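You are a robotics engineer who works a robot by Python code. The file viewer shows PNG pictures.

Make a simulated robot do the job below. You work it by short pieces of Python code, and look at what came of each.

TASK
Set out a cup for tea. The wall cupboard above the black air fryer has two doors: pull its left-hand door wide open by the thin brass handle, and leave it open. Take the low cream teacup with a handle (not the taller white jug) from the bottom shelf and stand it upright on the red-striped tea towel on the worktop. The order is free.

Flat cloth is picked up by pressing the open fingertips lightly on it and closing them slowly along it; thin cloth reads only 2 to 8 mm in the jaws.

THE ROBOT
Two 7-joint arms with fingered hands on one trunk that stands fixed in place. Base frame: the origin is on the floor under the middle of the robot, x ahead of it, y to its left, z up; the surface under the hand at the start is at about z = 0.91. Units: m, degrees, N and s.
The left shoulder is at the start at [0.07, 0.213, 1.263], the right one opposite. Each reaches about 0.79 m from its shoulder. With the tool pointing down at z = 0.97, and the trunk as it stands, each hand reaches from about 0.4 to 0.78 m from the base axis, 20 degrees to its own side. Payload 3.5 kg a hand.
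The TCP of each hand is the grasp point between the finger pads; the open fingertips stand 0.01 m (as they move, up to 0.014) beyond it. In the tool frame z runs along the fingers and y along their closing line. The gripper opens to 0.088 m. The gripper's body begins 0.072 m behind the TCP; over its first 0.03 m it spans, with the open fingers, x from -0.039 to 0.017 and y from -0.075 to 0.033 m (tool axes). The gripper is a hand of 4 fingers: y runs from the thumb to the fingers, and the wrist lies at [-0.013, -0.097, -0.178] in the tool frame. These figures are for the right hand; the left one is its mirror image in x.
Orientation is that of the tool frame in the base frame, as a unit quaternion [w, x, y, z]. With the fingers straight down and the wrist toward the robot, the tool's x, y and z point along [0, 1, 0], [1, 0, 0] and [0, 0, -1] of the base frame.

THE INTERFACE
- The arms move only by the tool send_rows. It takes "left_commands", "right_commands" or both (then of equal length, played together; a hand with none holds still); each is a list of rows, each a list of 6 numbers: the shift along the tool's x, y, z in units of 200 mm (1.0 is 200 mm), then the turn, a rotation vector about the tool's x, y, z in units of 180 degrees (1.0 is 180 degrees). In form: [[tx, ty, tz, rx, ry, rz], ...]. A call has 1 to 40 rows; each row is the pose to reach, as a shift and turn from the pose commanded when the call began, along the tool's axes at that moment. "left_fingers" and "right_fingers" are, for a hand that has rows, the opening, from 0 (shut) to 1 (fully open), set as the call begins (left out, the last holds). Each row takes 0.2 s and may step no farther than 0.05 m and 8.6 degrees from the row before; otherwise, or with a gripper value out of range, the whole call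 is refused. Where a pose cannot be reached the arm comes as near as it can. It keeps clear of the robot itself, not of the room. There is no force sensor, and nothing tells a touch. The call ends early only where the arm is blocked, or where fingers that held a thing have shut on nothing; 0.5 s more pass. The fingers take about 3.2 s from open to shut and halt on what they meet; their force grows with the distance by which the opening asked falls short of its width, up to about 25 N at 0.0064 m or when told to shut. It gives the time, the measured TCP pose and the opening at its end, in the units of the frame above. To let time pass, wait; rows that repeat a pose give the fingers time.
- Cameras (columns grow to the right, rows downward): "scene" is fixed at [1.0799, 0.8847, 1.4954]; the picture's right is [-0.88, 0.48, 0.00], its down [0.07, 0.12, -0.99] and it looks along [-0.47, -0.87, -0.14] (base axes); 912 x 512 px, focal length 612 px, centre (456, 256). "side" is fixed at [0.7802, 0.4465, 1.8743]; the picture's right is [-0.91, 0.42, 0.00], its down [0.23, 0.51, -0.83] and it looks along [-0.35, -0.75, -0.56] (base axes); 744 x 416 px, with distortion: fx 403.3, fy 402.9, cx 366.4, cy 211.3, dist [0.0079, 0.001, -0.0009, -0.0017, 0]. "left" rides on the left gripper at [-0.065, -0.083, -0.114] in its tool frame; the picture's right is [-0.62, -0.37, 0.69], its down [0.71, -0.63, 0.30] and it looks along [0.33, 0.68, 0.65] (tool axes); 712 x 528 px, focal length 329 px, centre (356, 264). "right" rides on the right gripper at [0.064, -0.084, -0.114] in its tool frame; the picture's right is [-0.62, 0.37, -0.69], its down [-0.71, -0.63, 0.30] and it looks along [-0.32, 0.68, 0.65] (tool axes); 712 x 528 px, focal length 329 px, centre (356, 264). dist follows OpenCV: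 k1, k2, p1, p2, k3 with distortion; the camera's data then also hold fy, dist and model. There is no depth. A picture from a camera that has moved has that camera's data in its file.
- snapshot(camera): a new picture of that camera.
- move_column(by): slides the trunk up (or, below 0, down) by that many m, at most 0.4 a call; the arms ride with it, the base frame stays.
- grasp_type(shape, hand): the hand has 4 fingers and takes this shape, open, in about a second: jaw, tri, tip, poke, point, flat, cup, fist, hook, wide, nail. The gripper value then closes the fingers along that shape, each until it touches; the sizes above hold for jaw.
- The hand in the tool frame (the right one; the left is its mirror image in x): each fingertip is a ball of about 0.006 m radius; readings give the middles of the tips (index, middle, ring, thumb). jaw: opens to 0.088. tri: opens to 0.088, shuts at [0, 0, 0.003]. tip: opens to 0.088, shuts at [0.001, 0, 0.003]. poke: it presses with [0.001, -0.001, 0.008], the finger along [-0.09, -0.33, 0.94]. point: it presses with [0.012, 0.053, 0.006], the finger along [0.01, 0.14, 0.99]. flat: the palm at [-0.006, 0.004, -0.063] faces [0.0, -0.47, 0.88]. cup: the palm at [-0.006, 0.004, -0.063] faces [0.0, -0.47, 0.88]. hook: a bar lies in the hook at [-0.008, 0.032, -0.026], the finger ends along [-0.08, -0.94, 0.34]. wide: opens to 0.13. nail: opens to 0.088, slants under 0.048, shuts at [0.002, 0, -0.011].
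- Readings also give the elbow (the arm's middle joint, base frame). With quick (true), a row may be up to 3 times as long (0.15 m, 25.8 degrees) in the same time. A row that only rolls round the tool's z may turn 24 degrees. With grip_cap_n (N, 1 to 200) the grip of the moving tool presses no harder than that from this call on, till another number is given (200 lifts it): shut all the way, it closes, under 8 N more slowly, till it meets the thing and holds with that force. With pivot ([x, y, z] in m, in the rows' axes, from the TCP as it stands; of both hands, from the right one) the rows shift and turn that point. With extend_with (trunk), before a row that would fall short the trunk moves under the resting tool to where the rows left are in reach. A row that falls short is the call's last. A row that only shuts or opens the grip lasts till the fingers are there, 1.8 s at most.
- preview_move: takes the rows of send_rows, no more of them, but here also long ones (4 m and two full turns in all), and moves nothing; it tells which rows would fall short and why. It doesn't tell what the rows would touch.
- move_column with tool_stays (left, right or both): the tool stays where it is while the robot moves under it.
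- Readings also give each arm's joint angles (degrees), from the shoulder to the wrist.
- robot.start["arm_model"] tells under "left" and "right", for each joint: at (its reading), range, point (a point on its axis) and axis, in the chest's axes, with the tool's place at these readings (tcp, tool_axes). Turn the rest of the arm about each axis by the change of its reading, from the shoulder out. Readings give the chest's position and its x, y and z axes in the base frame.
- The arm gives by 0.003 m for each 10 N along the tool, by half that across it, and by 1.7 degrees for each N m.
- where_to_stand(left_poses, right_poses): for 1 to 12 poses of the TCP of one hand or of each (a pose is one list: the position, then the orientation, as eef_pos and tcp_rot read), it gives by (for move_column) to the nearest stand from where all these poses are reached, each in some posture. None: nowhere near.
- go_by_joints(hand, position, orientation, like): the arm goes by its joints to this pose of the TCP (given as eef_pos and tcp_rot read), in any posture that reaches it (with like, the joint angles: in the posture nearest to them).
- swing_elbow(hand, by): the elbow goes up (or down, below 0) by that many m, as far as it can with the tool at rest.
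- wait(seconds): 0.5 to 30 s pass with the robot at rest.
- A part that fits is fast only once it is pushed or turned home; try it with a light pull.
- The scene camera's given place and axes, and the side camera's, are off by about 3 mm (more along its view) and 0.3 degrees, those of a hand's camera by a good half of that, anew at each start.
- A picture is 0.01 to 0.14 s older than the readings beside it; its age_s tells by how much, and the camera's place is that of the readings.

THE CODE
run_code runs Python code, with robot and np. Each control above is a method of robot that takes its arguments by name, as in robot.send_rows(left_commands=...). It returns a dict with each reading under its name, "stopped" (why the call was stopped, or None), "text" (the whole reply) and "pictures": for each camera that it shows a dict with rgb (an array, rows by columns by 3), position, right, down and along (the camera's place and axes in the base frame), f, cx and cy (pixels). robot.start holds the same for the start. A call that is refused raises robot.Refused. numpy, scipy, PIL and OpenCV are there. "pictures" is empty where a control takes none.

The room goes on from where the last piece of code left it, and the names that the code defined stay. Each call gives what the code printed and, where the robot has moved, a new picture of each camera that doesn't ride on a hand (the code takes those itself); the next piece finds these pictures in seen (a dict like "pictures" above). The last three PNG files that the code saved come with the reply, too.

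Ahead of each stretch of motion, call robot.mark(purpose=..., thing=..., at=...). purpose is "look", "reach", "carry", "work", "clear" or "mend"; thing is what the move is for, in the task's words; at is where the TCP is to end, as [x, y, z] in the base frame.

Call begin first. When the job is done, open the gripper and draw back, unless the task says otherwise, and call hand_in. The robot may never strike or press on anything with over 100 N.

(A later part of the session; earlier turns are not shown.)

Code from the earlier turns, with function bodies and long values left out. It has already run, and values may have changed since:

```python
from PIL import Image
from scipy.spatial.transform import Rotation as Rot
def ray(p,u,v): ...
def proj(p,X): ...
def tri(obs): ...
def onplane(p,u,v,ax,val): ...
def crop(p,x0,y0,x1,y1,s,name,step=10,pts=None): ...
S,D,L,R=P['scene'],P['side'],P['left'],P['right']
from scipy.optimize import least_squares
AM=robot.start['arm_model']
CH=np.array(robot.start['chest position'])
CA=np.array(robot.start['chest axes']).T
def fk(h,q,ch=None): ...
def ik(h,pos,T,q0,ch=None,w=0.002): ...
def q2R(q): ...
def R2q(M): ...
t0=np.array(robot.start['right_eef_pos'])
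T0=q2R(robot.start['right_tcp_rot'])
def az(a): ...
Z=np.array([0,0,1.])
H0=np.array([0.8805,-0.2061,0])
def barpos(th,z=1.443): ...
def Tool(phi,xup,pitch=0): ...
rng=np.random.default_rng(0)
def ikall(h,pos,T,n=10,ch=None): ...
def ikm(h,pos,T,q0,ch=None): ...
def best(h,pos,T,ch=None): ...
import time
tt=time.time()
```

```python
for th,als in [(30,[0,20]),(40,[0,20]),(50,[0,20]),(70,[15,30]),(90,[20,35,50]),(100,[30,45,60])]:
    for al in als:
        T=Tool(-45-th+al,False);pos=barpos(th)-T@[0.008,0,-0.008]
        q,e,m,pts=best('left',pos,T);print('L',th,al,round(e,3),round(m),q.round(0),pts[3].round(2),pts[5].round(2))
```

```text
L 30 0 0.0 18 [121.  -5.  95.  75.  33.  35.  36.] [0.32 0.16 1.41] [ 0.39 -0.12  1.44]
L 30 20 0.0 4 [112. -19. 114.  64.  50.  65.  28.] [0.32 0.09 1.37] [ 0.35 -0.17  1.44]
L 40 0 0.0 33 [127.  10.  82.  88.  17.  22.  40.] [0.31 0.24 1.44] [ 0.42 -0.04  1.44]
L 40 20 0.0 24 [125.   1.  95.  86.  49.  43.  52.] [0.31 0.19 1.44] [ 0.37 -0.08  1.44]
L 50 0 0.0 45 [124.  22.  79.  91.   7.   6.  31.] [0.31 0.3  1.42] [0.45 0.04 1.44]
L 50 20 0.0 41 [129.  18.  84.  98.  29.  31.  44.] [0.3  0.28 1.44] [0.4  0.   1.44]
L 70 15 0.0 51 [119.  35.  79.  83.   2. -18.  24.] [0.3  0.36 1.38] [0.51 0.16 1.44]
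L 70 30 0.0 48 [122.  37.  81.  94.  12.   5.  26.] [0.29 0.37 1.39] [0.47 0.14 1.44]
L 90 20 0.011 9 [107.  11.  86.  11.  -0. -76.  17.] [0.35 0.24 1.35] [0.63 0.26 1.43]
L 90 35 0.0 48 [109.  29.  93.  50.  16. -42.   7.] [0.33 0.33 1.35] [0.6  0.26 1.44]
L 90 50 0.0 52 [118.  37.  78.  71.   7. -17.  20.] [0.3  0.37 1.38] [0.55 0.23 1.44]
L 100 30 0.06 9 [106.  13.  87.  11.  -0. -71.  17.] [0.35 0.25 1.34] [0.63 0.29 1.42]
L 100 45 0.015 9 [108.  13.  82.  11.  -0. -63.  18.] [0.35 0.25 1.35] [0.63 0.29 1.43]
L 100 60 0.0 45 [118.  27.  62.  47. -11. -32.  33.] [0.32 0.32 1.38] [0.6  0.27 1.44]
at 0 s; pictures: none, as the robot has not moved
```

```python
from scipy.spatial.transform import Slerp
CMD={h:(np.array(robot.start[h+'_eef_pos']),q2R(robot.start[h+'_tcp_rot'])) for h in('left','right')}
def torows(h,poses):
    p0,R0=CMD[h]
    return [[float(v) for v in np.r_[R0.T@(p-p0)/0.2,Rot.from_matrix(R0.T@M).as_rotvec()/np.pi]] for p,M in poses]
def ease(n,a=0.25,b=0.25):
    t=(np.arange(1000)+.5)/1000
    v=np.minimum(1,np.minimum(t/a if a else 1,(1-t)/b if b else 1))*np.ones(1000)
    s=np.r_[0,np.cumsum(v)];s/=s[-1]
    return np.interp(np.arange(1,n+1)/n,np.linspace(0,1,1001),s)
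def bez(ps,s):
    ps=[np.array(p,float) for p in ps]
    while len(ps)>1: ps=[(1-s)*a+s*b for a,b in zip(ps[:-1],ps[1:])]
    return ps[0]
def slerp(A,B,s): return A@Rot.from_rotvec(Rot.from_matrix(A.T@B).as_rotvec()*s).as_matrix()
def path(frm,to,n,via=(),a=.25,b=.25):
    return [(bez([frm[0],*via,to[0]],s),slerp(frm[1],to[1],s)) for s in ease(n,a,b)]
def steps(h,poses):
    ps=[CMD[h]]+poses
    return round(max(np.linalg.norm(a[0]-b[0]) for a,b in zip(ps,ps[1:])),4),round(max(np.degrees(Rot.from_matrix(a[1].T@b[1]).magnitude()) for a,b in zip(ps,ps[1:])),2)
LAST=robot.start
def report(r):
    print('stopped',r['stopped'],'clock',r['clock'],'chest',r.get('chest position'))
    for h in('left','right'):
        p=np.array(r[h+'_eef_pos']);M=q2R(r[h+'_tcp_rot'])
        print(h,p,'err',(p-CMD[h][0]).round(4),np.degrees(Rot.from_matrix(M@CMD[h][1].T).as_rotvec()).round(1),'grip',r[h+'_grip_width'],r[h+'_joint angles'],'elbow',r[h+'_elbow']);print('   tips',r[h+'_fingertips'])
def send(left=None,right=None,**kw):
    global LAST
    if left: kw['left_commands']=torows('left',left)
    if right: kw['right_commands']=torows('right',right)
    r=robot.send_rows(**kw)
    if left: CMD['left']=left[-1]
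    if right: CMD['right']=right[-1]
    LAST=r;report(r)
    if r['stopped']: print(r['text'])
    return r
def prev(left=None,right=None):
    kw={}
    if left: kw['left_commands']=torows('left',left)
    if right: kw['right_commands']=torows('right',right)
    r=robot.preview_move(**kw);print(r['text']);return r
def snap(c): return robot.snapshot(camera=c)['pictures'][c]
def rgrasp(th,al,back=0):
    T=Tool(-45-th+al,False);return barpos(th)-T@[-0.008,0,-0.010+back],T
def lgrasp(th,al,back=0):
    T=Tool(-45-th+al,False);return barpos(th)-T@[0.008,0,-0.010+back],T
print('wall corner',onplane(S,447,363,2,0.91),'counter corner',onplane(S,500,369,2,0.91))
pre=rgrasp(0,0,0.075)
rp=path(CMD['right'],pre,16,via=[pre[0]-0.07*pre[1][:,2]+[0,0,0.02]])
lw=lgrasp(40,5,0.22)
lp=path(CMD['left'],lw,16)
print(pre[0],lw[0],steps('right',rp),steps('left',lp))
arc=[rgrasp(0,0)]+[rgrasp(t,t*0.8) for t in np.linspace(4,40,10)]
r=prev(left=lp+[lp[-1]]*11,right=rp+arc)
print({k:v for k,v in r.items() if k!='text'})
```

```text
wall corner [ 0.2433 -0.7072  0.91  ] counter corner [ 0.1323 -0.5825  0.91  ]
[ 0.5573522  -0.37934116  1.435     ] [0.49079616 0.01096195 1.451     ] (np.float64(0.0271), np.float64(8.21)) (np.float64(0.0109), np.float64(7.53))
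left hand would fall short: row 5, 6, 7, 8, 9, 10, 11, 12, 13, 14, 15, 16, 17, 18, 19, 20, 21, 22, 23, 24, 25, 26, 27 (row 5: joint 1, 5 at its end (1 is at the shoulder); short by 0.005 m and 3.0 degrees; another posture of the arm reaches the last pose; with extend_with the robot looks for a place from which the rows are in reach)
right hand would fall short: row 2, 3, 4, 5, 6, 7, 8, 9, 10, 11, 12, 13, 14, 15, 16, 17, 18, 19, 20, 21, 22, 23, 24, 25, 26, 27 (row 2: the arm would meet the robot's body; short by 0.012 m and 3.0 degrees; another posture of the arm reaches the last pose; with extend_with the robot looks for a place from which the rows are in reach)
left fingertips at the last pose, as now bent (base frame): [[0.538, 0.019, 1.456], [0.539, 0.018, 1.442], [0.539, 0.021, 1.428], [0.44, 0.002, 1.451]]
right fingertips at the last pose, as now bent (base frame): [[0.571, -0.175, 1.43], [0.573, -0.175, 1.444], [0.571, -0.172, 1.458], [0.492, -0.233, 1.435]]
{'stopped': None, 'left hand would fall short': 'row 5, 6, 7, 8, 9, 10, 11, 12, 13, 14, 15, 16, 17, 18, 19, 20, 21, 22, 23, 24, 25, 26, 27 (row 5: joint 1, 5 at its end (1 is at the shoulder); short by 0.005 m and 3.0 degrees; another posture of the arm reaches the last pose; with extend_with the robot looks for a place from which the rows are in reach)', 'right hand would fall short': "row 2, 3, 4, 5, 6, 7, 8, 9, 10, 11, 12, 13, 14, 15, 16, 17, 18, 19, 20, 21, 22, 23, 24, 25, 26, 27 (row 2: the arm would meet the robot's body; short by 0.012 m and 3.0 degrees; another posture of the arm reaches the last pose; with extend_with the robot looks for a place from which the rows are in reach)", 'left fingertips at the last pose, as now bent (base frame)': [[0.538, 0.019, 1.456], [0.539, 0.018, 1.442], [0.539, 0.021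, 1.428], [0.44, 0.002, 1.451]], 'right fingertips at the last pose, as now bent (base frame)': [[0.571, -0.175, 1.43], [0.573, -0.175, 1.444], [0.571, -0.172, 1.458], [0.492, -0.233, 1.435]], 'pictures': {}}
at 0 s; pictures: scene, side
```

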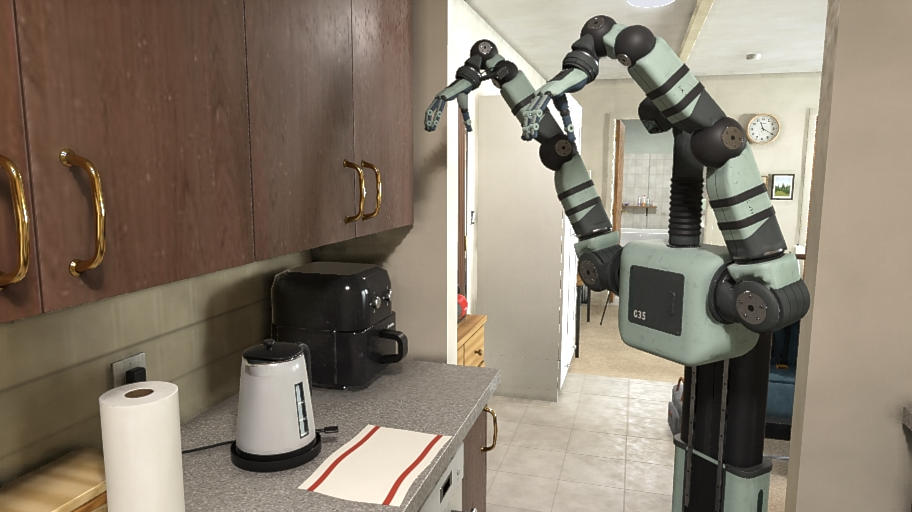

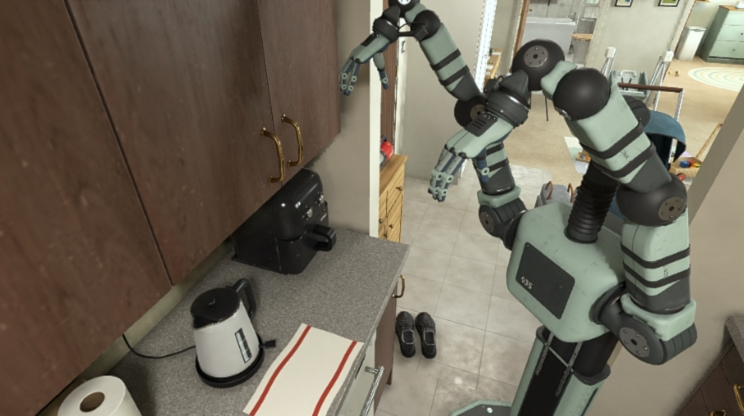

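```python
N_=az(135);U_=az(45)
def cup_frame(p): p=np.array(p)-H0; return np.array([p@U_,p@N_,p[2]])
def jpath(h,qs,n,to=None,a=.25,b=.25,ch=None,frm=None):
    frm=frm or CMD[h]
    t0,M0,_=fk(h,qs[0],ch);t1,M1,_=fk(h,qs[-1],ch);to=to or (t1,M1)
    out=[]
    for s in ease(n,a,b):
        t,M,pts=fk(h,bez(qs,s),ch)
        E=slerp(frm[1]@M0.T,to[1]@M1.T,s)
        out.append((t+(1-s)*(frm[0]-t0)+s*(to[0]-t1),Rot.from_matrix(E@M).as_matrix()))
    return out
qr0=np.array(robot.start['right_joint angles']);ql0=np.array(robot.start['left_joint angles'])
qr,e,m,pts=ikm('right',*pre,[148,60,59,100,34,27,-140]);print(qr.round(),e,m,pts[3])
ql,e,m,pts=ikm('left',*lw,[125,30,80,100,10,10,40]);print(ql.round(),e,m,pts[3])
rp=jpath('right',[qr0,qr],18,pre);lp=jpath('left',[ql0,ql],18,lw)
for (p,M),(p2,M2) in zip(rp,lp): print(p.round(3),cup_frame(p+M@[0,.06,0.01]).round(3),p2.round(3))
print(steps('right',rp),steps('left',lp))
r=prev(left=lp+[lp[-1]]*11,right=rp+arc)
```

```text
[ 145.   69.   74.  113.   52.   35. -142.] 4.6534566200969525e-08 24.923463722229968 [ 0.15295964 -0.47747056  1.36717047]
[134.  51.  80. 119.  22.  16.  37.] 1.711303511979399e-07 24.69884494147415 [0.22457292 0.42254194 1.40380638]
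[ 0.391 -0.413  1.584] [-0.449  0.158  1.574] [ 0.409 -0.004  1.547]
[ 0.409 -0.418  1.573] [-0.438  0.144  1.564] [ 0.416 -0.009  1.541]
[ 0.437 -0.424  1.554] [-0.42   0.123  1.547] [ 0.425 -0.019  1.531]
[ 0.473 -0.429  1.525] [-0.395  0.098  1.521] [ 0.437 -0.032  1.521]
[ 0.513 -0.429  1.489] [-0.363  0.074  1.489] [ 0.45  -0.047  1.511]
[ 0.548 -0.423  1.454] [-0.333  0.058  1.456] [ 0.461 -0.059  1.503]
[ 0.576 -0.413  1.421] [-0.304  0.05   1.426] [ 0.471 -0.067  1.498]
[ 0.597 -0.401  1.394] [-0.28   0.048  1.4  ] [ 0.48  -0.072  1.493]
[ 0.611 -0.387  1.373] [-0.259  0.051  1.38 ] [ 0.488 -0.074  1.488]
[ 0.62  -0.375  1.36 ] [-0.243  0.057  1.367] [ 0.494 -0.071  1.483]
[ 0.623 -0.365  1.355] [-0.234  0.064  1.361] [ 0.497 -0.066  1.477]
[ 0.621 -0.359  1.358] [-0.231  0.072  1.363] [ 0.499 -0.056  1.472]
[ 0.613 -0.357  1.37 ] [-0.235  0.079  1.373] [ 0.499 -0.043  1.466]
[ 0.6   -0.361  1.388] [-0.247  0.085  1.39 ] [ 0.498 -0.027  1.46 ]
[ 0.584 -0.367  1.407] [-0.263  0.09   1.407] [ 0.495 -0.012  1.456]
[ 0.57  -0.374  1.422] [-0.277  0.093  1.422] [0.493 0.    1.453]
[ 0.561 -0.378  1.432] [-0.287  0.095  1.432] [0.491 0.008 1.452]
[ 0.557 -0.379  1.435] [-0.291  0.096  1.435] [0.491 0.011 1.451]
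(np.float64(0.0539), np.float64(10.79)) (np.float64(0.0217), np.float64(11.33))
every row is in reach
left fingertips at the last pose, as now bent (base frame): [[0.538, 0.019, 1.456], [0.539, 0.018, 1.442], [0.539, 0.021, 1.428], [0.44, 0.002, 1.451]]
right fingertips at the last pose, as now bent (base frame): [[0.571, -0.175, 1.43], [0.573, -0.175, 1.444], [0.571, -0.172, 1.458], [0.492, -0.233, 1.435]]
at 0 s; pictures: scene, side
```

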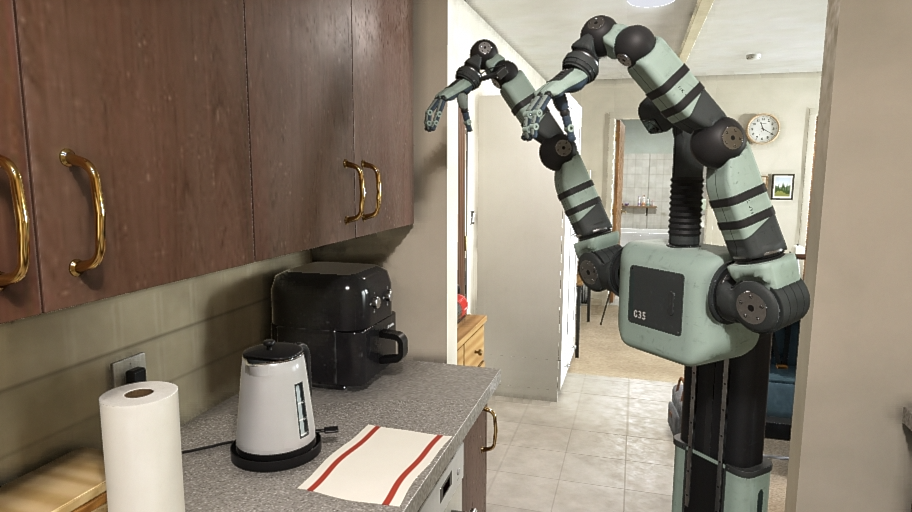

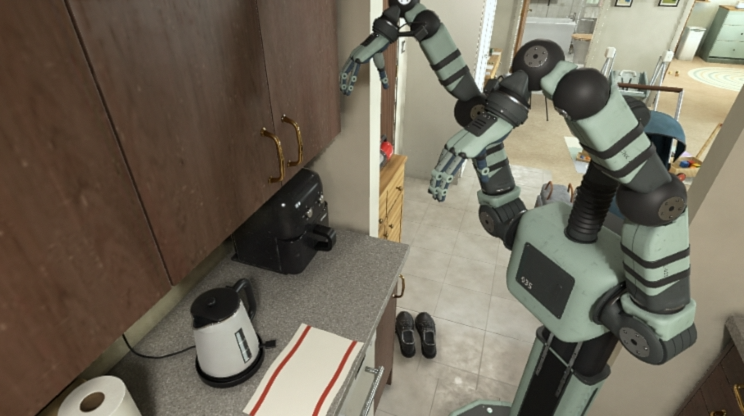

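```python
n=24
rj=jpath('right',[qr0,qr],n,pre,a=.2,b=.2);lj=jpath('left',[ql0,ql],n,lw,a=.2,b=.2)
ss=ease(n,.2,.2)
p0=CMD['right'][0]
rp=[(bez([p0,p0+[0.10,0.02,-0.13],pre[0]+[-0.01,0.02,-0.02],pre[0]],s),M) for s,(p,M) in zip(ss,rj)]
p0=CMD['left'][0]
lp=[(bez([p0,p0+[0.07,-0.015,-0.07],lw[0]],s),M) for s,(p,M) in zip(ss,lj)]
for (p,M),(p2,M2) in zip(rp,lp): print(p.round(3),[round(cup_frame(p+M@np.array(k))[1],3) for k in([0,.062,0.01],[0,-.057,0.01],[-.039,.062,0],[.064,-.084,-.114])],p2.round(3))
print(steps('right',rp),steps('left',lp))
r=prev(left=lp+[lp[-1]]*11,right=rp+arc)
```

```text
[ 0.387 -0.411  1.586] [np.float64(0.161), np.float64(0.244), np.float64(0.133), np.float64(0.309)] [ 0.408 -0.002  1.549]
[ 0.392 -0.41   1.579] [np.float64(0.159), np.float64(0.24), np.float64(0.131), np.float64(0.306)] [ 0.41  -0.002  1.547]
[ 0.4   -0.408  1.569] [np.float64(0.157), np.float64(0.233), np.float64(0.127), np.float64(0.303)] [ 0.414 -0.003  1.543]
[ 0.411 -0.406  1.556] [np.float64(0.154), np.float64(0.224), np.float64(0.123), np.float64(0.298)] [ 0.419 -0.004  1.538]
[ 0.424 -0.403  1.54 ] [np.float64(0.15), np.float64(0.213), np.float64(0.118), np.float64(0.291)] [ 0.425 -0.005  1.531]
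[ 0.438 -0.399  1.524] [np.float64(0.146), np.float64(0.202), np.float64(0.113), np.float64(0.285)] [ 0.431 -0.006  1.525]
[ 0.451 -0.396  1.509] [np.float64(0.143), np.float64(0.192), np.float64(0.11), np.float64(0.279)] [ 0.437 -0.007  1.519]
[ 0.463 -0.392  1.496] [np.float64(0.14), np.float64(0.181), np.float64(0.106), np.float64(0.274)] [ 0.443 -0.007  1.512]
[ 0.475 -0.389  1.484] [np.float64(0.137), np.float64(0.172), np.float64(0.104), np.float64(0.27)] [ 0.448 -0.007  1.506]
[ 0.485 -0.386  1.473] [np.float64(0.135), np.float64(0.162), np.float64(0.102), np.float64(0.266)] [ 0.453 -0.007  1.501]
[ 0.496 -0.383  1.463] [np.float64(0.132), np.float64(0.154), np.float64(0.1), np.float64(0.262)] [ 0.458 -0.007  1.495]
[ 0.505 -0.38   1.455] [np.float64(0.13), np.float64(0.145), np.float64(0.1), np.float64(0.259)] [ 0.463 -0.006  1.49 ]
[ 0.514 -0.378  1.448] [np.float64(0.128), np.float64(0.137), np.float64(0.1), np.float64(0.256)] [ 0.467 -0.005  1.485]
[ 0.522 -0.376  1.442] [np.float64(0.126), np.float64(0.129), np.float64(0.1), np.float64(0.253)] [ 0.471 -0.004  1.48 ]
[ 0.529 -0.375  1.438] [np.float64(0.124), np.float64(0.122), np.float64(0.101), np.float64(0.25)] [ 0.475 -0.003  1.476]
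[ 0.536 -0.374  1.434] [np.float64(0.122), np.float64(0.115), np.float64(0.102), np.float64(0.247)] [ 0.478 -0.002  1.471]
[ 0.541 -0.373  1.432] [np.float64(0.119), np.float64(0.109), np.float64(0.104), np.float64(0.244)] [0.481 0.    1.467]
[ 0.546 -0.373  1.431] [np.float64(0.115), np.float64(0.104), np.float64(0.105), np.float64(0.24)] [0.484 0.002 1.463]
[ 0.55  -0.374  1.43 ] [np.float64(0.111), np.float64(0.1), np.float64(0.106), np.float64(0.236)] [0.486 0.004 1.46 ]
[ 0.554 -0.375  1.431] [np.float64(0.107), np.float64(0.098), np.float64(0.107), np.float64(0.231)] [0.488 0.006 1.456]
[ 0.556 -0.377  1.433] [np.float64(0.102), np.float64(0.096), np.float64(0.107), np.float64(0.226)] [0.489 0.008 1.454]
[ 0.557 -0.378  1.434] [np.float64(0.099), np.float64(0.096), np.float64(0.107), np.float64(0.223)] [0.49  0.01  1.452]
[ 0.557 -0.379  1.435] [np.float64(0.097), np.float64(0.096), np.float64(0.106), np.float64(0.221)] [0.491 0.011 1.451]
[ 0.557 -0.379  1.435] [np.float64(0.096), np.float64(0.096), np.float64(0.106), np.float64(0.22)] [0.491 0.011 1.451]
(np.float64(0.0213), np.float64(7.85)) (np.float64(0.0092), np.float64(8.26))
right hand would fall short: row 2, 3, 4, 5, 6, 7, 8, 9, 10, 11, 12, 13, 14, 15, 16, 17, 18, 19, 20, 21, 22, 23, 24, 25, 26, 27, 28, 29, 30, 31, 32, 33, 34, 35 (row 2: the arm would meet the robot's body; short by 0.004 m and 1.0 degrees; another posture of the arm reaches the last pose; with extend_with the robot looks for a place from which the rows are in reach)
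left fingertips at the last pose, as now bent (base frame): [[0.538, 0.019, 1.456], [0.539, 0.018, 1.442], [0.539, 0.021, 1.428], [0.44, 0.002, 1.451]]
right fingertips at the last pose, as now bent (base frame): [[0.571, -0.175, 1.43], [0.573, -0.175, 1.444], [0.571, -0.172, 1.458], [0.492, -0.233, 1.435]]
at 0 s; pictures: scene, side
```

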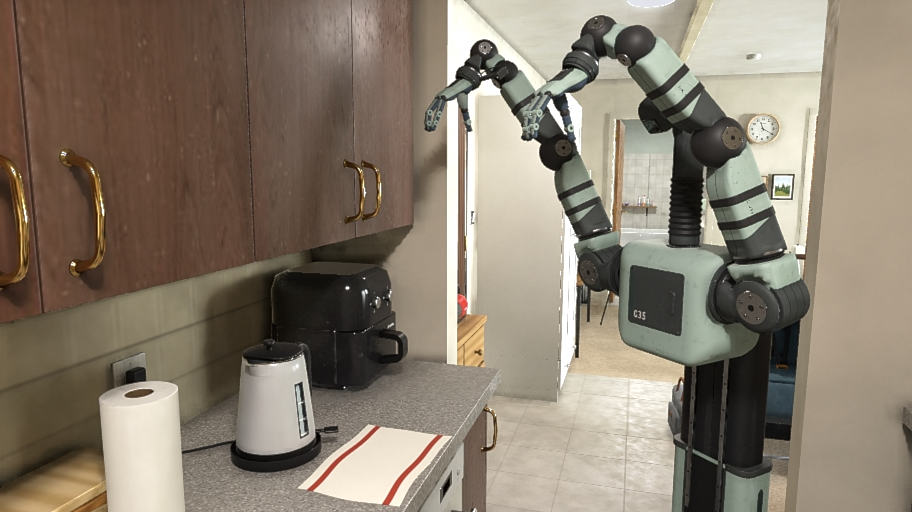

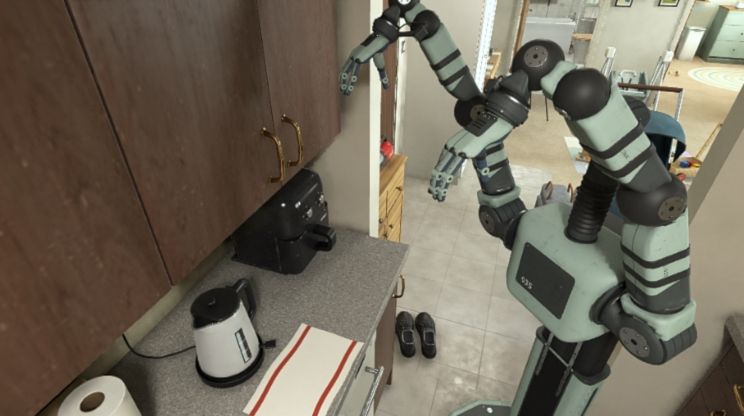

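```python
rs=list(rp)
for k in (0.45,0.6,0.8):
    w=np.clip(1-ss/k,0,1);w=w*w*(3-2*w)
    rp=[(a*wi+b*(1-wi),M) for wi,(a,M),(b,_) in zip(w,rj,rs)]
    print(k,steps('right',rp),min(cup_frame(p+M@np.array(c))[1] for p,M in rp for c in([0,.062,0.01],[0,-.057,0.01],[-.039,.062,0])))
    r=robot.preview_move(right_commands=torows('right',rp+arc));print(r['text'][:300])
    if 'every row' in r['text']: break
print(np.array([p for p,M in rp]).round(3))
```

```text
0.45 (np.float64(0.0309), np.float64(7.85)) 0.07046119717967193
every row is in reach
right fingertips at the last pose, as now bent (base frame): [[0.571, -0.175, 1.43], [0.573, -0.175, 1.444], [0.571, -0.172, 1.458], [0.492, -0.233, 1.435]]
[[ 0.389 -0.413  1.585]
 [ 0.401 -0.416  1.578]
 [ 0.419 -0.42   1.566]
 [ 0.442 -0.424  1.548]
 [ 0.464 -0.423  1.527]
 [ 0.479 -0.418  1.507]
 [ 0.487 -0.41   1.492]
 [ 0.489 -0.401  1.482]
 [ 0.488 -0.393  1.475]
 [ 0.49  -0.387  1.47 ]
 [ 0.496 -0.383  1.463]
 [ 0.505 -0.38   1.455]
 [ 0.514 -0.378  1.448]
 [ 0.522 -0.376  1.442]
 [ 0.529 -0.375  1.438]
 [ 0.536 -0.374  1.434]
 [ 0.541 -0.373  1.432]
 [ 0.546 -0.373  1.431]
 [ 0.55  -0.374  1.43 ]
 [ 0.554 -0.375  1.431]
 [ 0.556 -0.377  1.433]
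 [ 0.557 -0.378  1.434]
 [ 0.557 -0.379  1.435]
 [ 0.557 -0.379  1.435]]
at 0 s; pictures: scene, side
```

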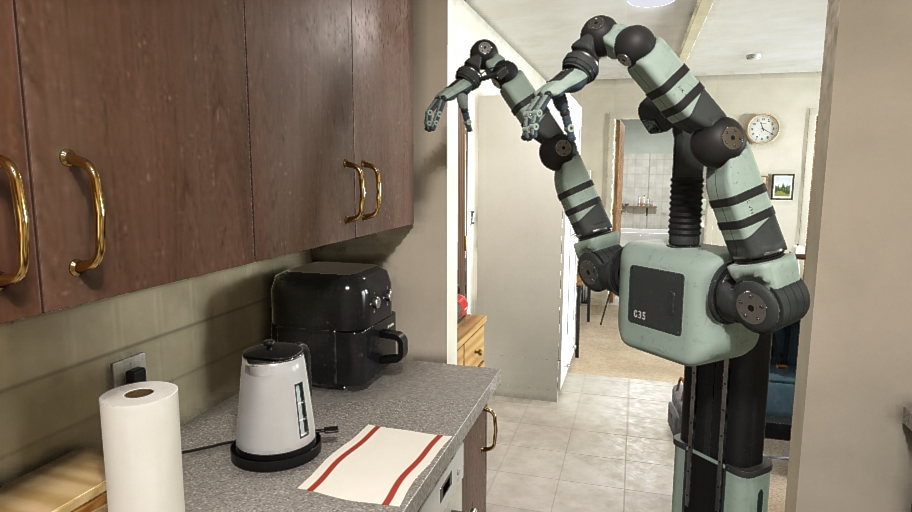

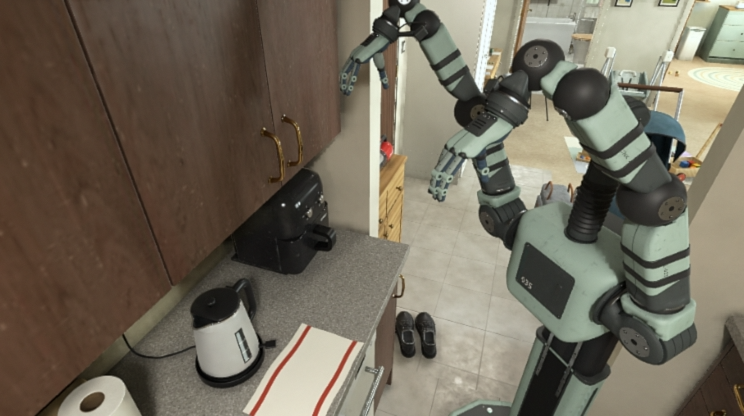

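```python
p0=CMD['right'][0];d0=(rj[0][0]-p0)/ss[0]
rp2=[(bez([p0,p0+d0/5,[0.50,-0.40,1.46],[0.52,-0.37,1.43],pre[0]-0.025*pre[1][:,2],pre[0]],s),M) for s,(p,M) in zip(ss,rj)]
cl=min(cup_frame(p+M@np.array(c))[1] for p,M in rp2 for c in([0,.062,0.01],[0,-.057,0.01],[-.039,.062,0]))
r=prev(left=lp,right=rp2);print(cl,steps('right',rp2))
if 'every row' in r['text'] and cl>0.068: rp=rp2
robot.mark(purpose='reach',thing='thin brass handle of the left-hand cupboard door',at=pre[0].tolist())
r=send(left=lp,right=rp,left_fingers=0.55,right_fingers=0.55)
R1=snap('right');L1=snap('left')
Image.fromarray(R1['rgb']).save('a.png');Image.fromarray(L1['rgb']).save('b.png')
print([proj(R1,x).round(1) for x in([0.6315,-0.4546,1.5061],[0.6322,-0.4533,1.3786],barpos(0))])
```

```text
every row is in reach
left fingertips at the last pose, as now bent (base frame): [[0.538, 0.019, 1.456], [0.539, 0.018, 1.442], [0.539, 0.021, 1.428], [0.44, 0.002, 1.451]]
right fingertips at the last pose, as now bent (base frame): [[0.591, -0.345, 1.431], [0.592, -0.345, 1.445], [0.59, -0.343, 1.459], [0.52, -0.414, 1.436]]
0.06620081931366469 (np.float64(0.0262), np.float64(7.85))
stopped None clock 6.1 chest [0.0023, -0.0003, 1.2631]
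left [0.4891 0.0118 1.4521] err [-0.0017  0.0008  0.0011] [ 0.   0.2 -0.2] grip 0.0467 [169.6, 31.2, 27.8, 120.3, -14.6, 15.3, 52.5] elbow [0.142, 0.3552, 1.5156]
   tips [[-0.0043, 0.0297, 0.0024], [0.0084, 0.03, 0.0034], [0.0234, 0.0304, -0.0001], [0.0003, -0.0311, 0.0014]]
right [ 0.5536 -0.378   1.4357] err [-0.0038  0.0013  0.0007] [-0.   0.  -0.1] grip 0.047 [151.9, 68.0, 66.3, 114.5, 51.6, 34.6, -139.9] elbow [0.1438, -0.4778, 1.3766]
   tips [[0.0052, 0.0302, 0.0028], [-0.0091, 0.0298, 0.0031], [-0.023, 0.0309, -0.0004], [0.0002, -0.031, 0.0014]]
[array([302.5, 413.2]), array([166.4, 295.1]), array([272.4, 352.4])]
at 6 s; pictures: scene, side, a.png, b.png
```

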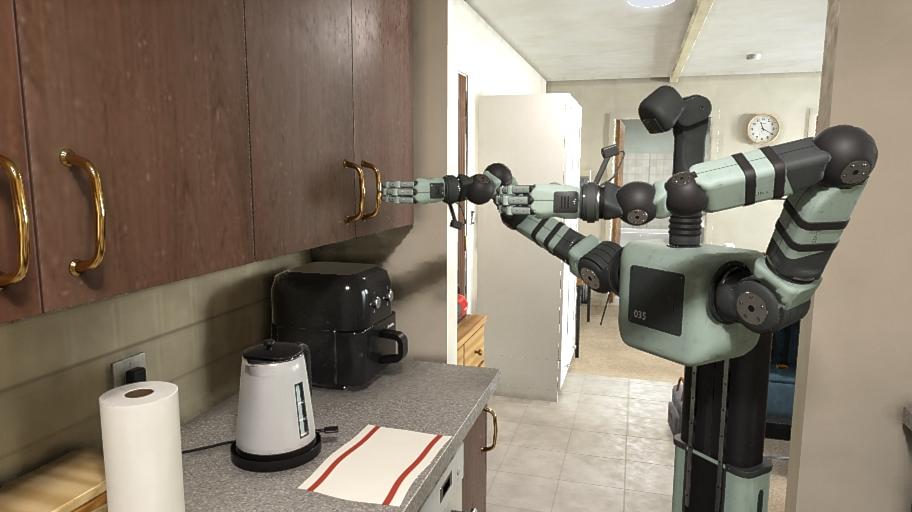

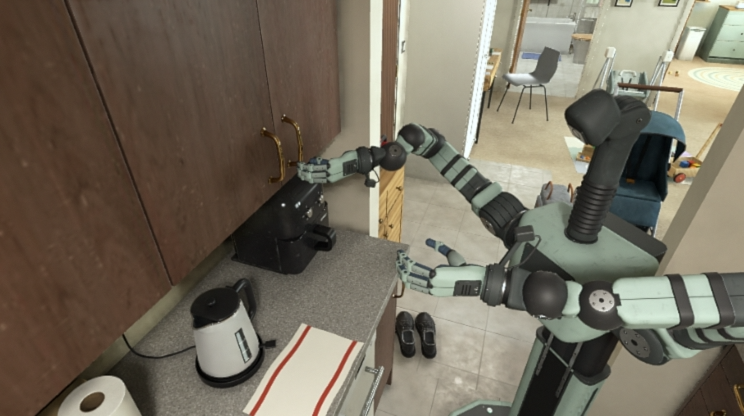

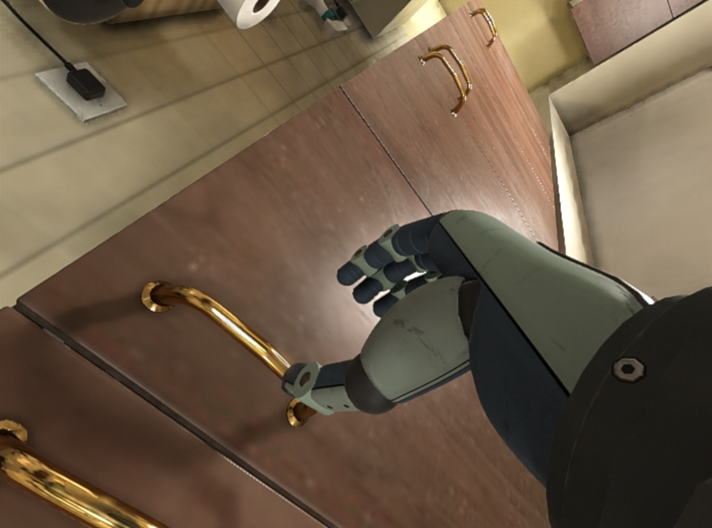

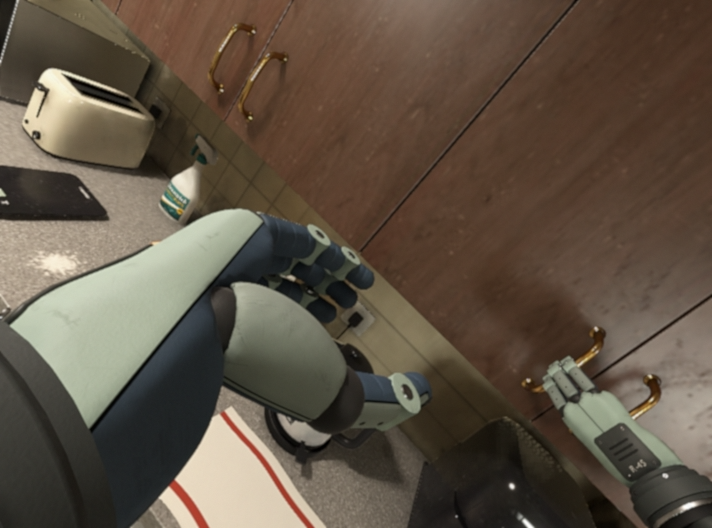

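```python
for h in('left','right'):
    print(h,fk(h,LAST[h+'_joint angles'],np.array(LAST['chest position']))[0].round(4))
    CMD[h]=(np.array(LAST[h+'_eef_pos']),CMD[h][1])
crop(R1,130,265,330,440,5,'a.png')
crop(L1,505,310,675,435,6,'b.png')
crop(R1,0,270,110,470,5,'c.png')
```

```text
left [0.4852 0.0136 1.4539]
right [ 0.551  -0.3756  1.4364]
at 6 s; pictures: a.png, b.png, c.png
```

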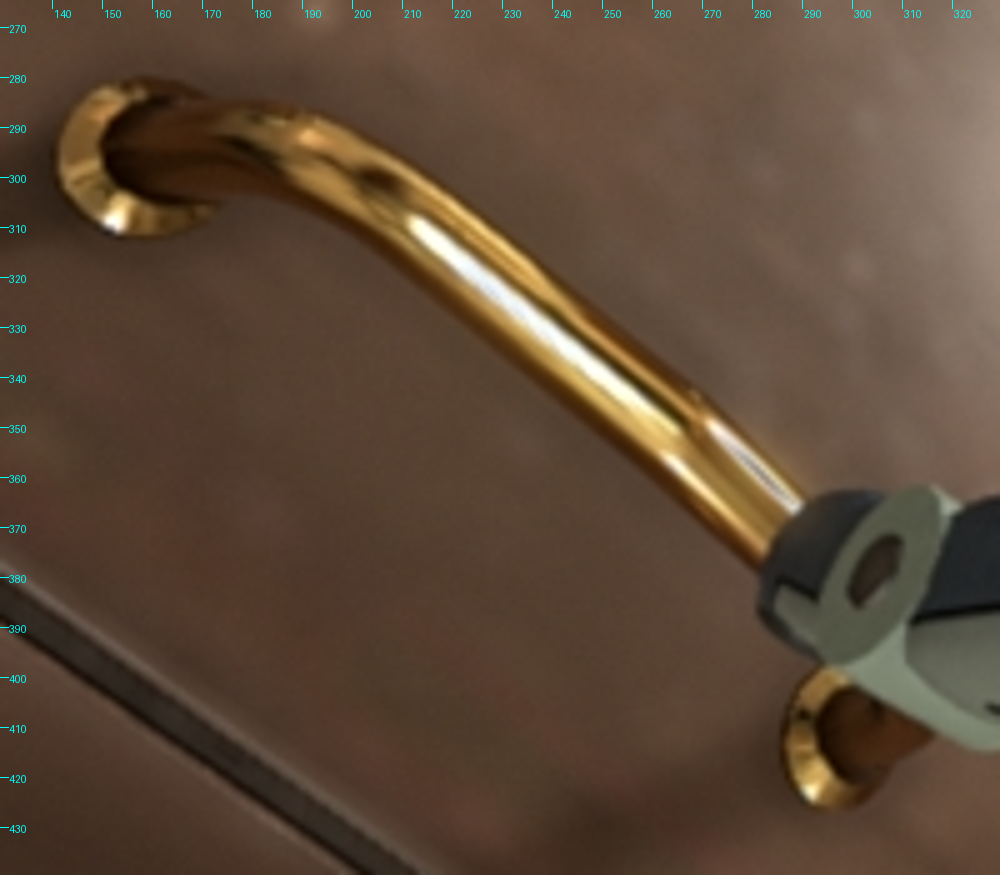

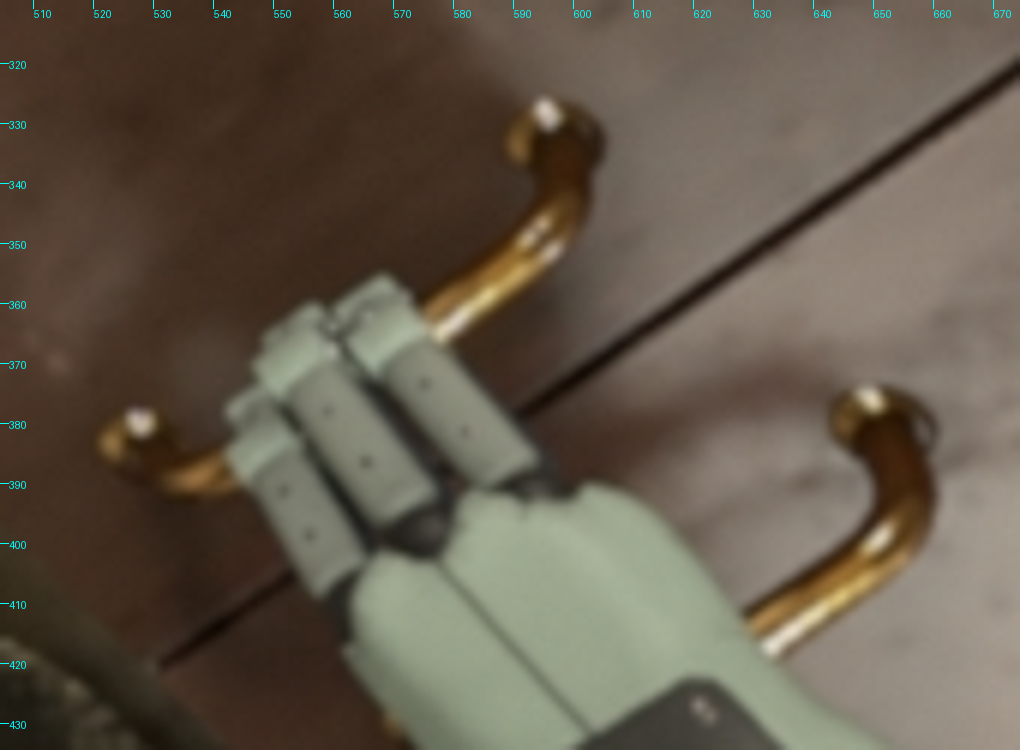

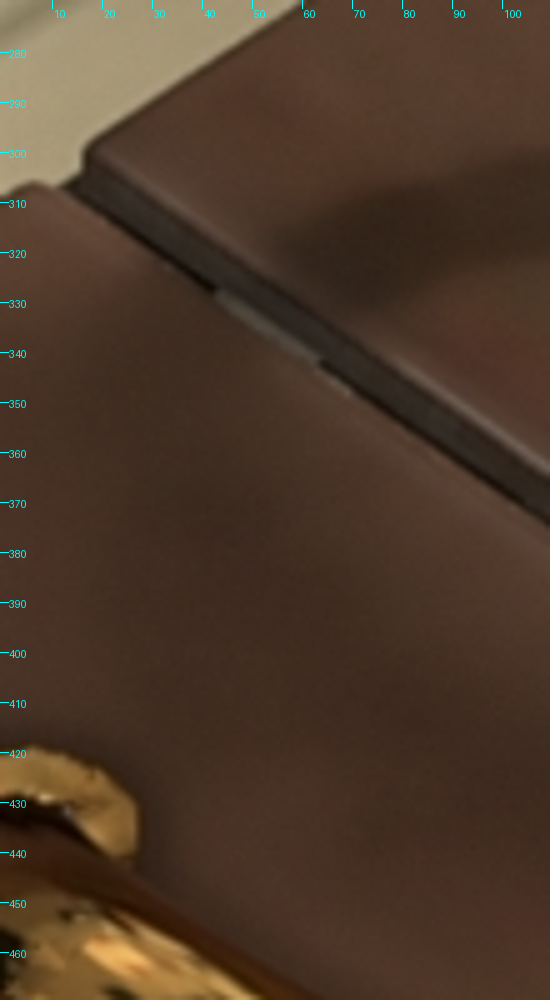

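```python
views={'S':(S,'scene'),'D':(D,'side'),'L':(L,'left'),'R':(R,'right'),'L1':(L1,'left'),'R1':(R1,'right')}
OBS={'Ltop':[('S',344.5,163),('D',262.5,131),('R',398,205.5),('R1',297.7,411),('L1',597,333)],
'Lbot':[('S',345.7,219.7),('D',269.5,179.5),('R',328.5,242),('R1',158.5,296),('L1',527,383.5)],
'Rbot':[('S',363,217),('D',288.5,163.5),('R',339.5,307.5)],
'Rtop':[('S',362.3,163.2),('D',282.7,117.5),('L1',651.5,380.5)],
'gap':[('S',355.2,237.5),('D',281.3,187.5),('R',316.5,280),('R1',14,302),('L1',530.5,420.5)],
'hinge':[('S',254.3,261.3),('D',172.5,285.5),('R',282.5,68),('R1',340.5,85.5),('L1',360,251)],
't1':[('S',367.5,424.5),('D',302,323),('R',176,295.5),('L',707,162.5)],
't2':[('S',452,436),('D',364,343),('R',55.5,294.5)],
't3':[('S',298,487.5),('D',243,411),('R',174.5,179.5),('L',526,194),('L1',232,406)],
't4':[('S',400,506),('R',67,155),('L',520,274.5)]}
def adj(p,c):
    A=np.c_[p['right'],p['down'],p['along']];B=A@Rot.from_rotvec(c[3:]).as_matrix()
    q=dict(p);q['position']=p['position']+A@c[:3];q['right'],q['down'],q['along']=B.T;return q
cams=['scene','side','left','right']
def bundle():
    names=list(OBS);X0=[tri([(views[k][0],u,v) for k,u,v in OBS[n_]])[0] for n_ in names]
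    sig=np.array([[.003,.003,.005]+[np.radians(.3)]*3]*2+[[.002,.002,.003]+[np.radians(.2)]*3]*2)
    def f(x):
        C=x[:24].reshape(4,6);X=x[24:].reshape(-1,3)
        V={k:adj(p,C[cams.index(c)]) for k,(p,c) in views.items()}
        return np.r_[np.concatenate([(proj(V[k],X[i])-[u+.5,v+.5])/0.7 for i,n_ in enumerate(names) for k,u,v in OBS[n_]]),(C/sig).ravel()]
    s=least_squares(f,np.r_[np.zeros(24),np.ravel(X0)],loss='soft_l1')
    print('rms',np.sqrt(np.mean(s.fun**2)),np.abs(s.fun).max())
    return dict(zip(cams,s.x[:24].reshape(4,6))),dict(zip(names,s.x[24:].reshape(-1,3)))
CAL,PT=bundle()
for k,v in PT.items(): print(k,v.round(4),cup_frame(v).round(4))
for k,v in CAL.items(): print(k,v[:3].round(4),np.degrees(v[3:]).round(2))
def cal(p,c):
    q=adj(p,CAL[c]);q['cx']=p['cx']-.5;q['cy']=p['cy']-.5;return q
V={k:cal(p,c) for k,(p,c) in views.items()}
# bar: intersect rays in plan
A=np.zeros((2,2));b=np.zeros(2);rays=[ray(V[k],u,v) for k,u,v in[('S',362,191),('D',281.3,158),('R',340,217.5),('R1',262,349),('L1',577,364)]]
for (o,d),w in zip(rays,[1,1,3,10,2]):
    e=d[:2]/np.linalg.norm(d[:2]);M=(np.eye(2)-np.outer(e,e))*w;A+=M;b+=M@o[:2]
B=np.linalg.solve(A,b);print('bar',B,cup_frame([*B,1.443]),[(round(float((B-o[:2])@np.array([-d[1],d[0]])/np.linalg.norm(d[:2])),4),round(o[2]+d[2]*np.linalg.norm(B-o[:2])/np.linalg.norm(d[:2]),3)) for o,d in rays])
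print('bar dia',17/328.7*np.linalg.norm(np.r_[B,1.443]-V['R1']['position']))
```

```text
rms 0.6476599371415308 2.683954816991486
Ltop [ 0.6287 -0.4567  1.5056] [-3.5520e-01  9.0000e-04  1.5056e+00]
Lbot [ 0.6291 -0.4567  1.3774] [-3.5500e-01  5.0000e-04  1.3774e+00]
Rbot [ 0.5617 -0.5243  1.3762] [-4.5040e-01  4.0000e-04  1.3762e+00]
Rtop [ 0.5621 -0.523   1.5059] [-4.4920e-01  1.1000e-03  1.5059e+00]
gap [ 0.5965 -0.4892  1.3347] [-4.0100e-01  6.0000e-04  1.3347e+00]
hinge [ 0.8788 -0.2074  1.3349] [-2.1000e-03  3.0000e-04  1.3349e+00]
t1 [ 0.6113 -0.3882  0.9102] [-0.3191  0.0616  0.9102]
t2 [ 0.4711 -0.2407  0.911 ] [-0.3139  0.2651  0.911 ]
t3 [ 0.8257 -0.1817  0.9134] [-0.0215  0.056   0.9134]
t4 [ 0.6859 -0.0352  0.9124] [-0.0168  0.2585  0.9124]
scene [ 0.0002 -0.0007  0.0023] [-0.05  0.15  0.03]
side [ 0.0002  0.0008 -0.0002] [ 0.09 -0.03  0.18]
left [-0.0024 -0.0009  0.0013] [ 0.1  -0.16 -0.14]
right [ 0.003   0.001  -0.0039] [-0.21 -0.13  0.11]
bar [ 0.59892483 -0.42700024] [-0.35530376  0.04290365  1.443     ] [(-0.0003, np.float64(1.444)), (-0.0005, np.float64(1.444)), (-0.0016, np.float64(1.449)), (0.0005, np.float64(1.439)), (0.0001, np.float64(1.457))]
bar dia 0.011023691117650062
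at 6 s; pictures: none, as the robot has not moved
```

```python
HG=np.array([0.8788,-0.2074,0])-0.002*U_-0.005*N_
B0=np.array([0.599,-0.427,1.4415])
def barpos(th): return HG+Rot.from_euler('z',-th,degrees=True).apply(B0-HG)
g=rgrasp(0,0,0.001)
robot.mark(purpose='reach',thing='thin brass handle of the left-hand cupboard door',at=g[0].tolist())
r=send(right=path(CMD['right'],g,6,a=.3,b=.5),right_fingers=0.36)
r=send(right=[g],right_fingers=0.0,grip_cap_n=18)
R2=snap('right');Image.fromarray(R2['rgb']).save('a.png')
crop(snap('side'),240,105,380,215,7,'b.png')
```

```text
stopped None clock 7.5 chest [0.0028, -0.0006, 1.2631]
left [0.4893 0.0116 1.4521] err [ 0.0002 -0.0002  0.    ] [ 0.2  0.2 -0.1] grip 0.0467 [169.6, 31.2, 27.8, 120.3, -14.6, 15.3, 52.5] elbow [0.142, 0.3552, 1.5156]
   tips [[-0.0043, 0.0297, 0.0024], [0.0084, 0.03, 0.0034], [0.0234, 0.0304, -0.0001], [0.0003, -0.0311, 0.0014]]
right [ 0.6067 -0.4329  1.4334] err [ 0.0013  0.0005 -0.0001] [-0.  -0.  -0.1] grip 0.0297 [146.5, 67.9, 62.4, 99.6, 35.8, 27.5, -154.7] elbow [0.1565, -0.4772, 1.3688]
   tips [[0.0052, 0.0212, 0.0024], [-0.0086, 0.022, 0.0029], [-0.0229, 0.0229, -0.0003], [0.0004, -0.021, 0.0021]]
stopped None clock 9.6 chest [0.0028, -0.0021, 1.2622]
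left [0.4893 0.0116 1.4521] err [ 0.0002 -0.0002  0.    ] [ 0.   0.2 -0.2] grip 0.0467 [169.7, 31.3, 27.8, 120.4, -14.6, 15.3, 52.5] elbow [0.1424, 0.3569, 1.5127]
   tips [[-0.0043, 0.0297, 0.0024], [0.0084, 0.03, 0.0034], [0.0234, 0.0304, -0.0001], [0.0003, -0.0311, 0.0014]]
right [ 0.6077 -0.4342  1.4334] err [ 0.0023 -0.0008 -0.0001] [ 0.  -0.2 -0.2] grip 0.0 [146.5, 68.0, 62.5, 99.6, 35.8, 27.6, -154.6] elbow [0.1551, -0.4805, 1.3686]
   tips [[0.0062, 0.0024, 0.0026], [-0.0091, 0.0017, 0.0011], [-0.0226, 0.0039, 0.0], [0.0, -0.006, 0.0018]]
at 10 s; pictures: scene, side, a.png, b.png
```

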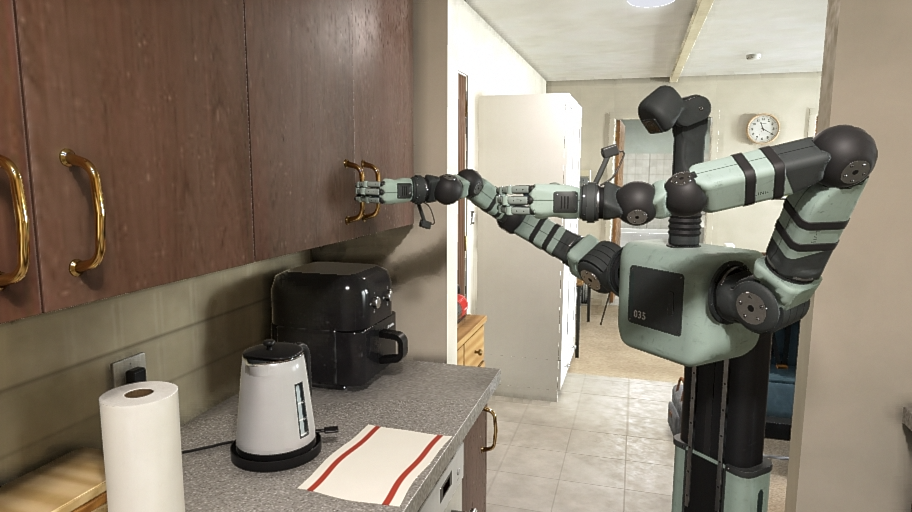

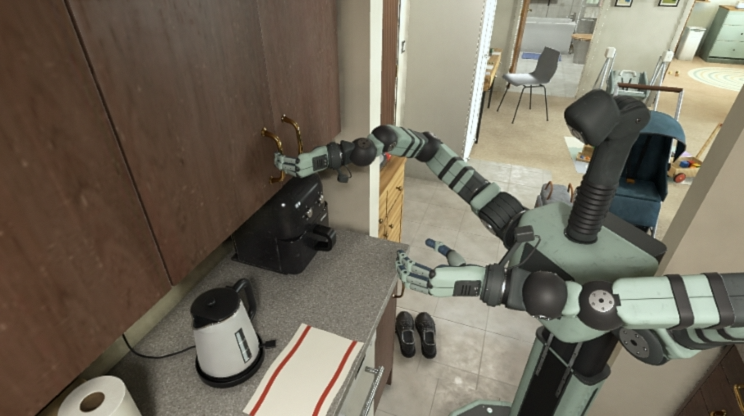

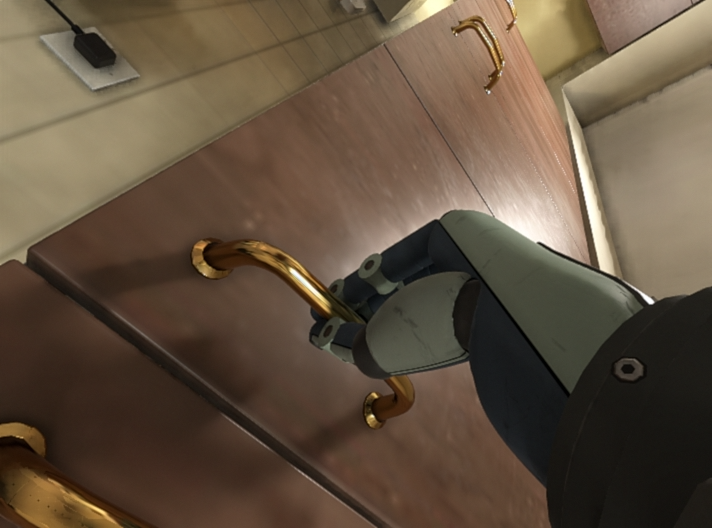

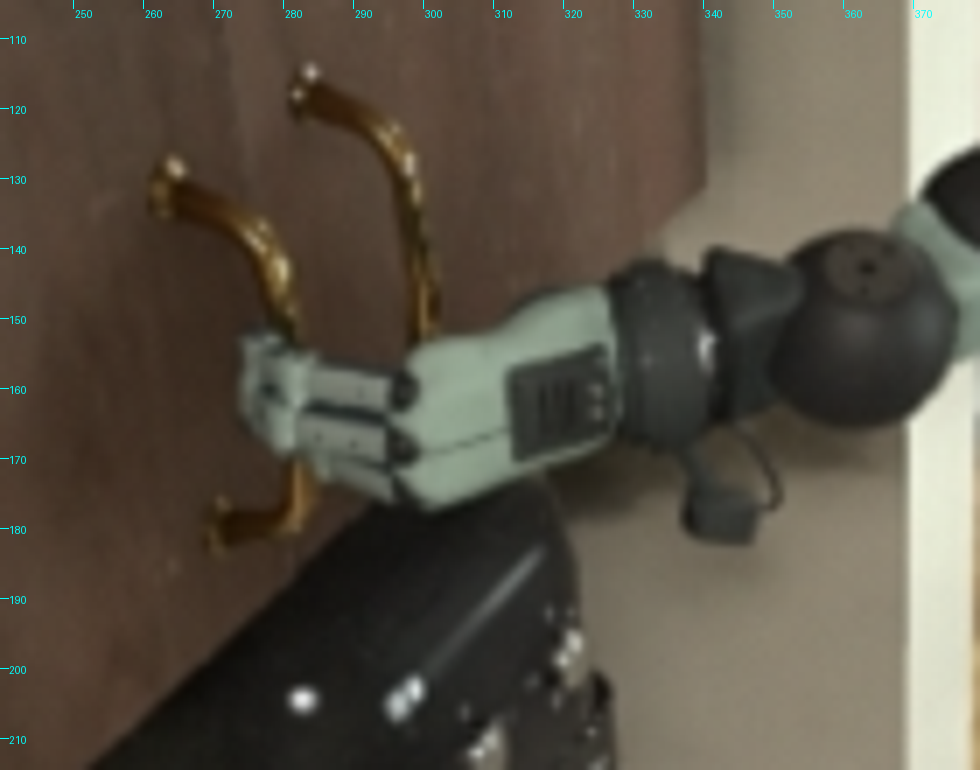

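```python
arc=[rgrasp(42*s,31*s,0.001) for s in ease(20,.35,.3)]
r=robot.preview_move(right_commands=torows('right',arc));print(r['text'][:200],steps('right',arc))
assert 'every row' in r['text']
robot.mark(purpose='work',thing='left-hand cupboard door, by its brass handle',at=arc[-1][0].tolist())
r=send(right=arc)
R3=cal(snap('right'),'right');L3=cal(snap('left'),'left')
Image.fromarray(R3['rgb']).save('a.png');Image.fromarray(L3['rgb']).save('b.png')
```

```text
every row is in reach
right fingertips at the last pose, as now bent (base frame): [[0.538, -0.191, 1.426], [0.536, -0.19, 1.442], [0.538, -0.188, 1.456], [0.53, -0.196, 1.433]] (np.float64(0.0192), np.float64(0.81))
stopped None clock 14.0 chest [0.003, 0.0002, 1.2631]
left [0.4885 0.0133 1.4524] err [-0.0006  0.0015  0.0003] [ 0.   0.2 -0.2] grip 0.0467 [169.6, 31.2, 27.8, 120.5, -14.6, 15.4, 52.5] elbow [0.1415, 0.353, 1.5135]
   tips [[-0.0043, 0.0297, 0.0024], [0.0084, 0.03, 0.0034], [0.0234, 0.0304, -0.0001], [0.0003, -0.0311, 0.0014]]
right [ 0.5348 -0.1886  1.4336] err [0.002  0.0021 0.0001] [-0.2 -0.2 -0.1] grip 0.0 [163.8, 9.7, 51.0, 112.4, 76.8, 25.6, -71.2] elbow [0.1706, -0.2423, 1.5394]
   tips [[0.0045, 0.0037, 0.003], [-0.0096, 0.0025, 0.0022], [-0.0216, -0.0017, -0.0011], [-0.0008, -0.0004, -0.0004]]
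at 14 s; pictures: scene, side, a.png, b.png
```

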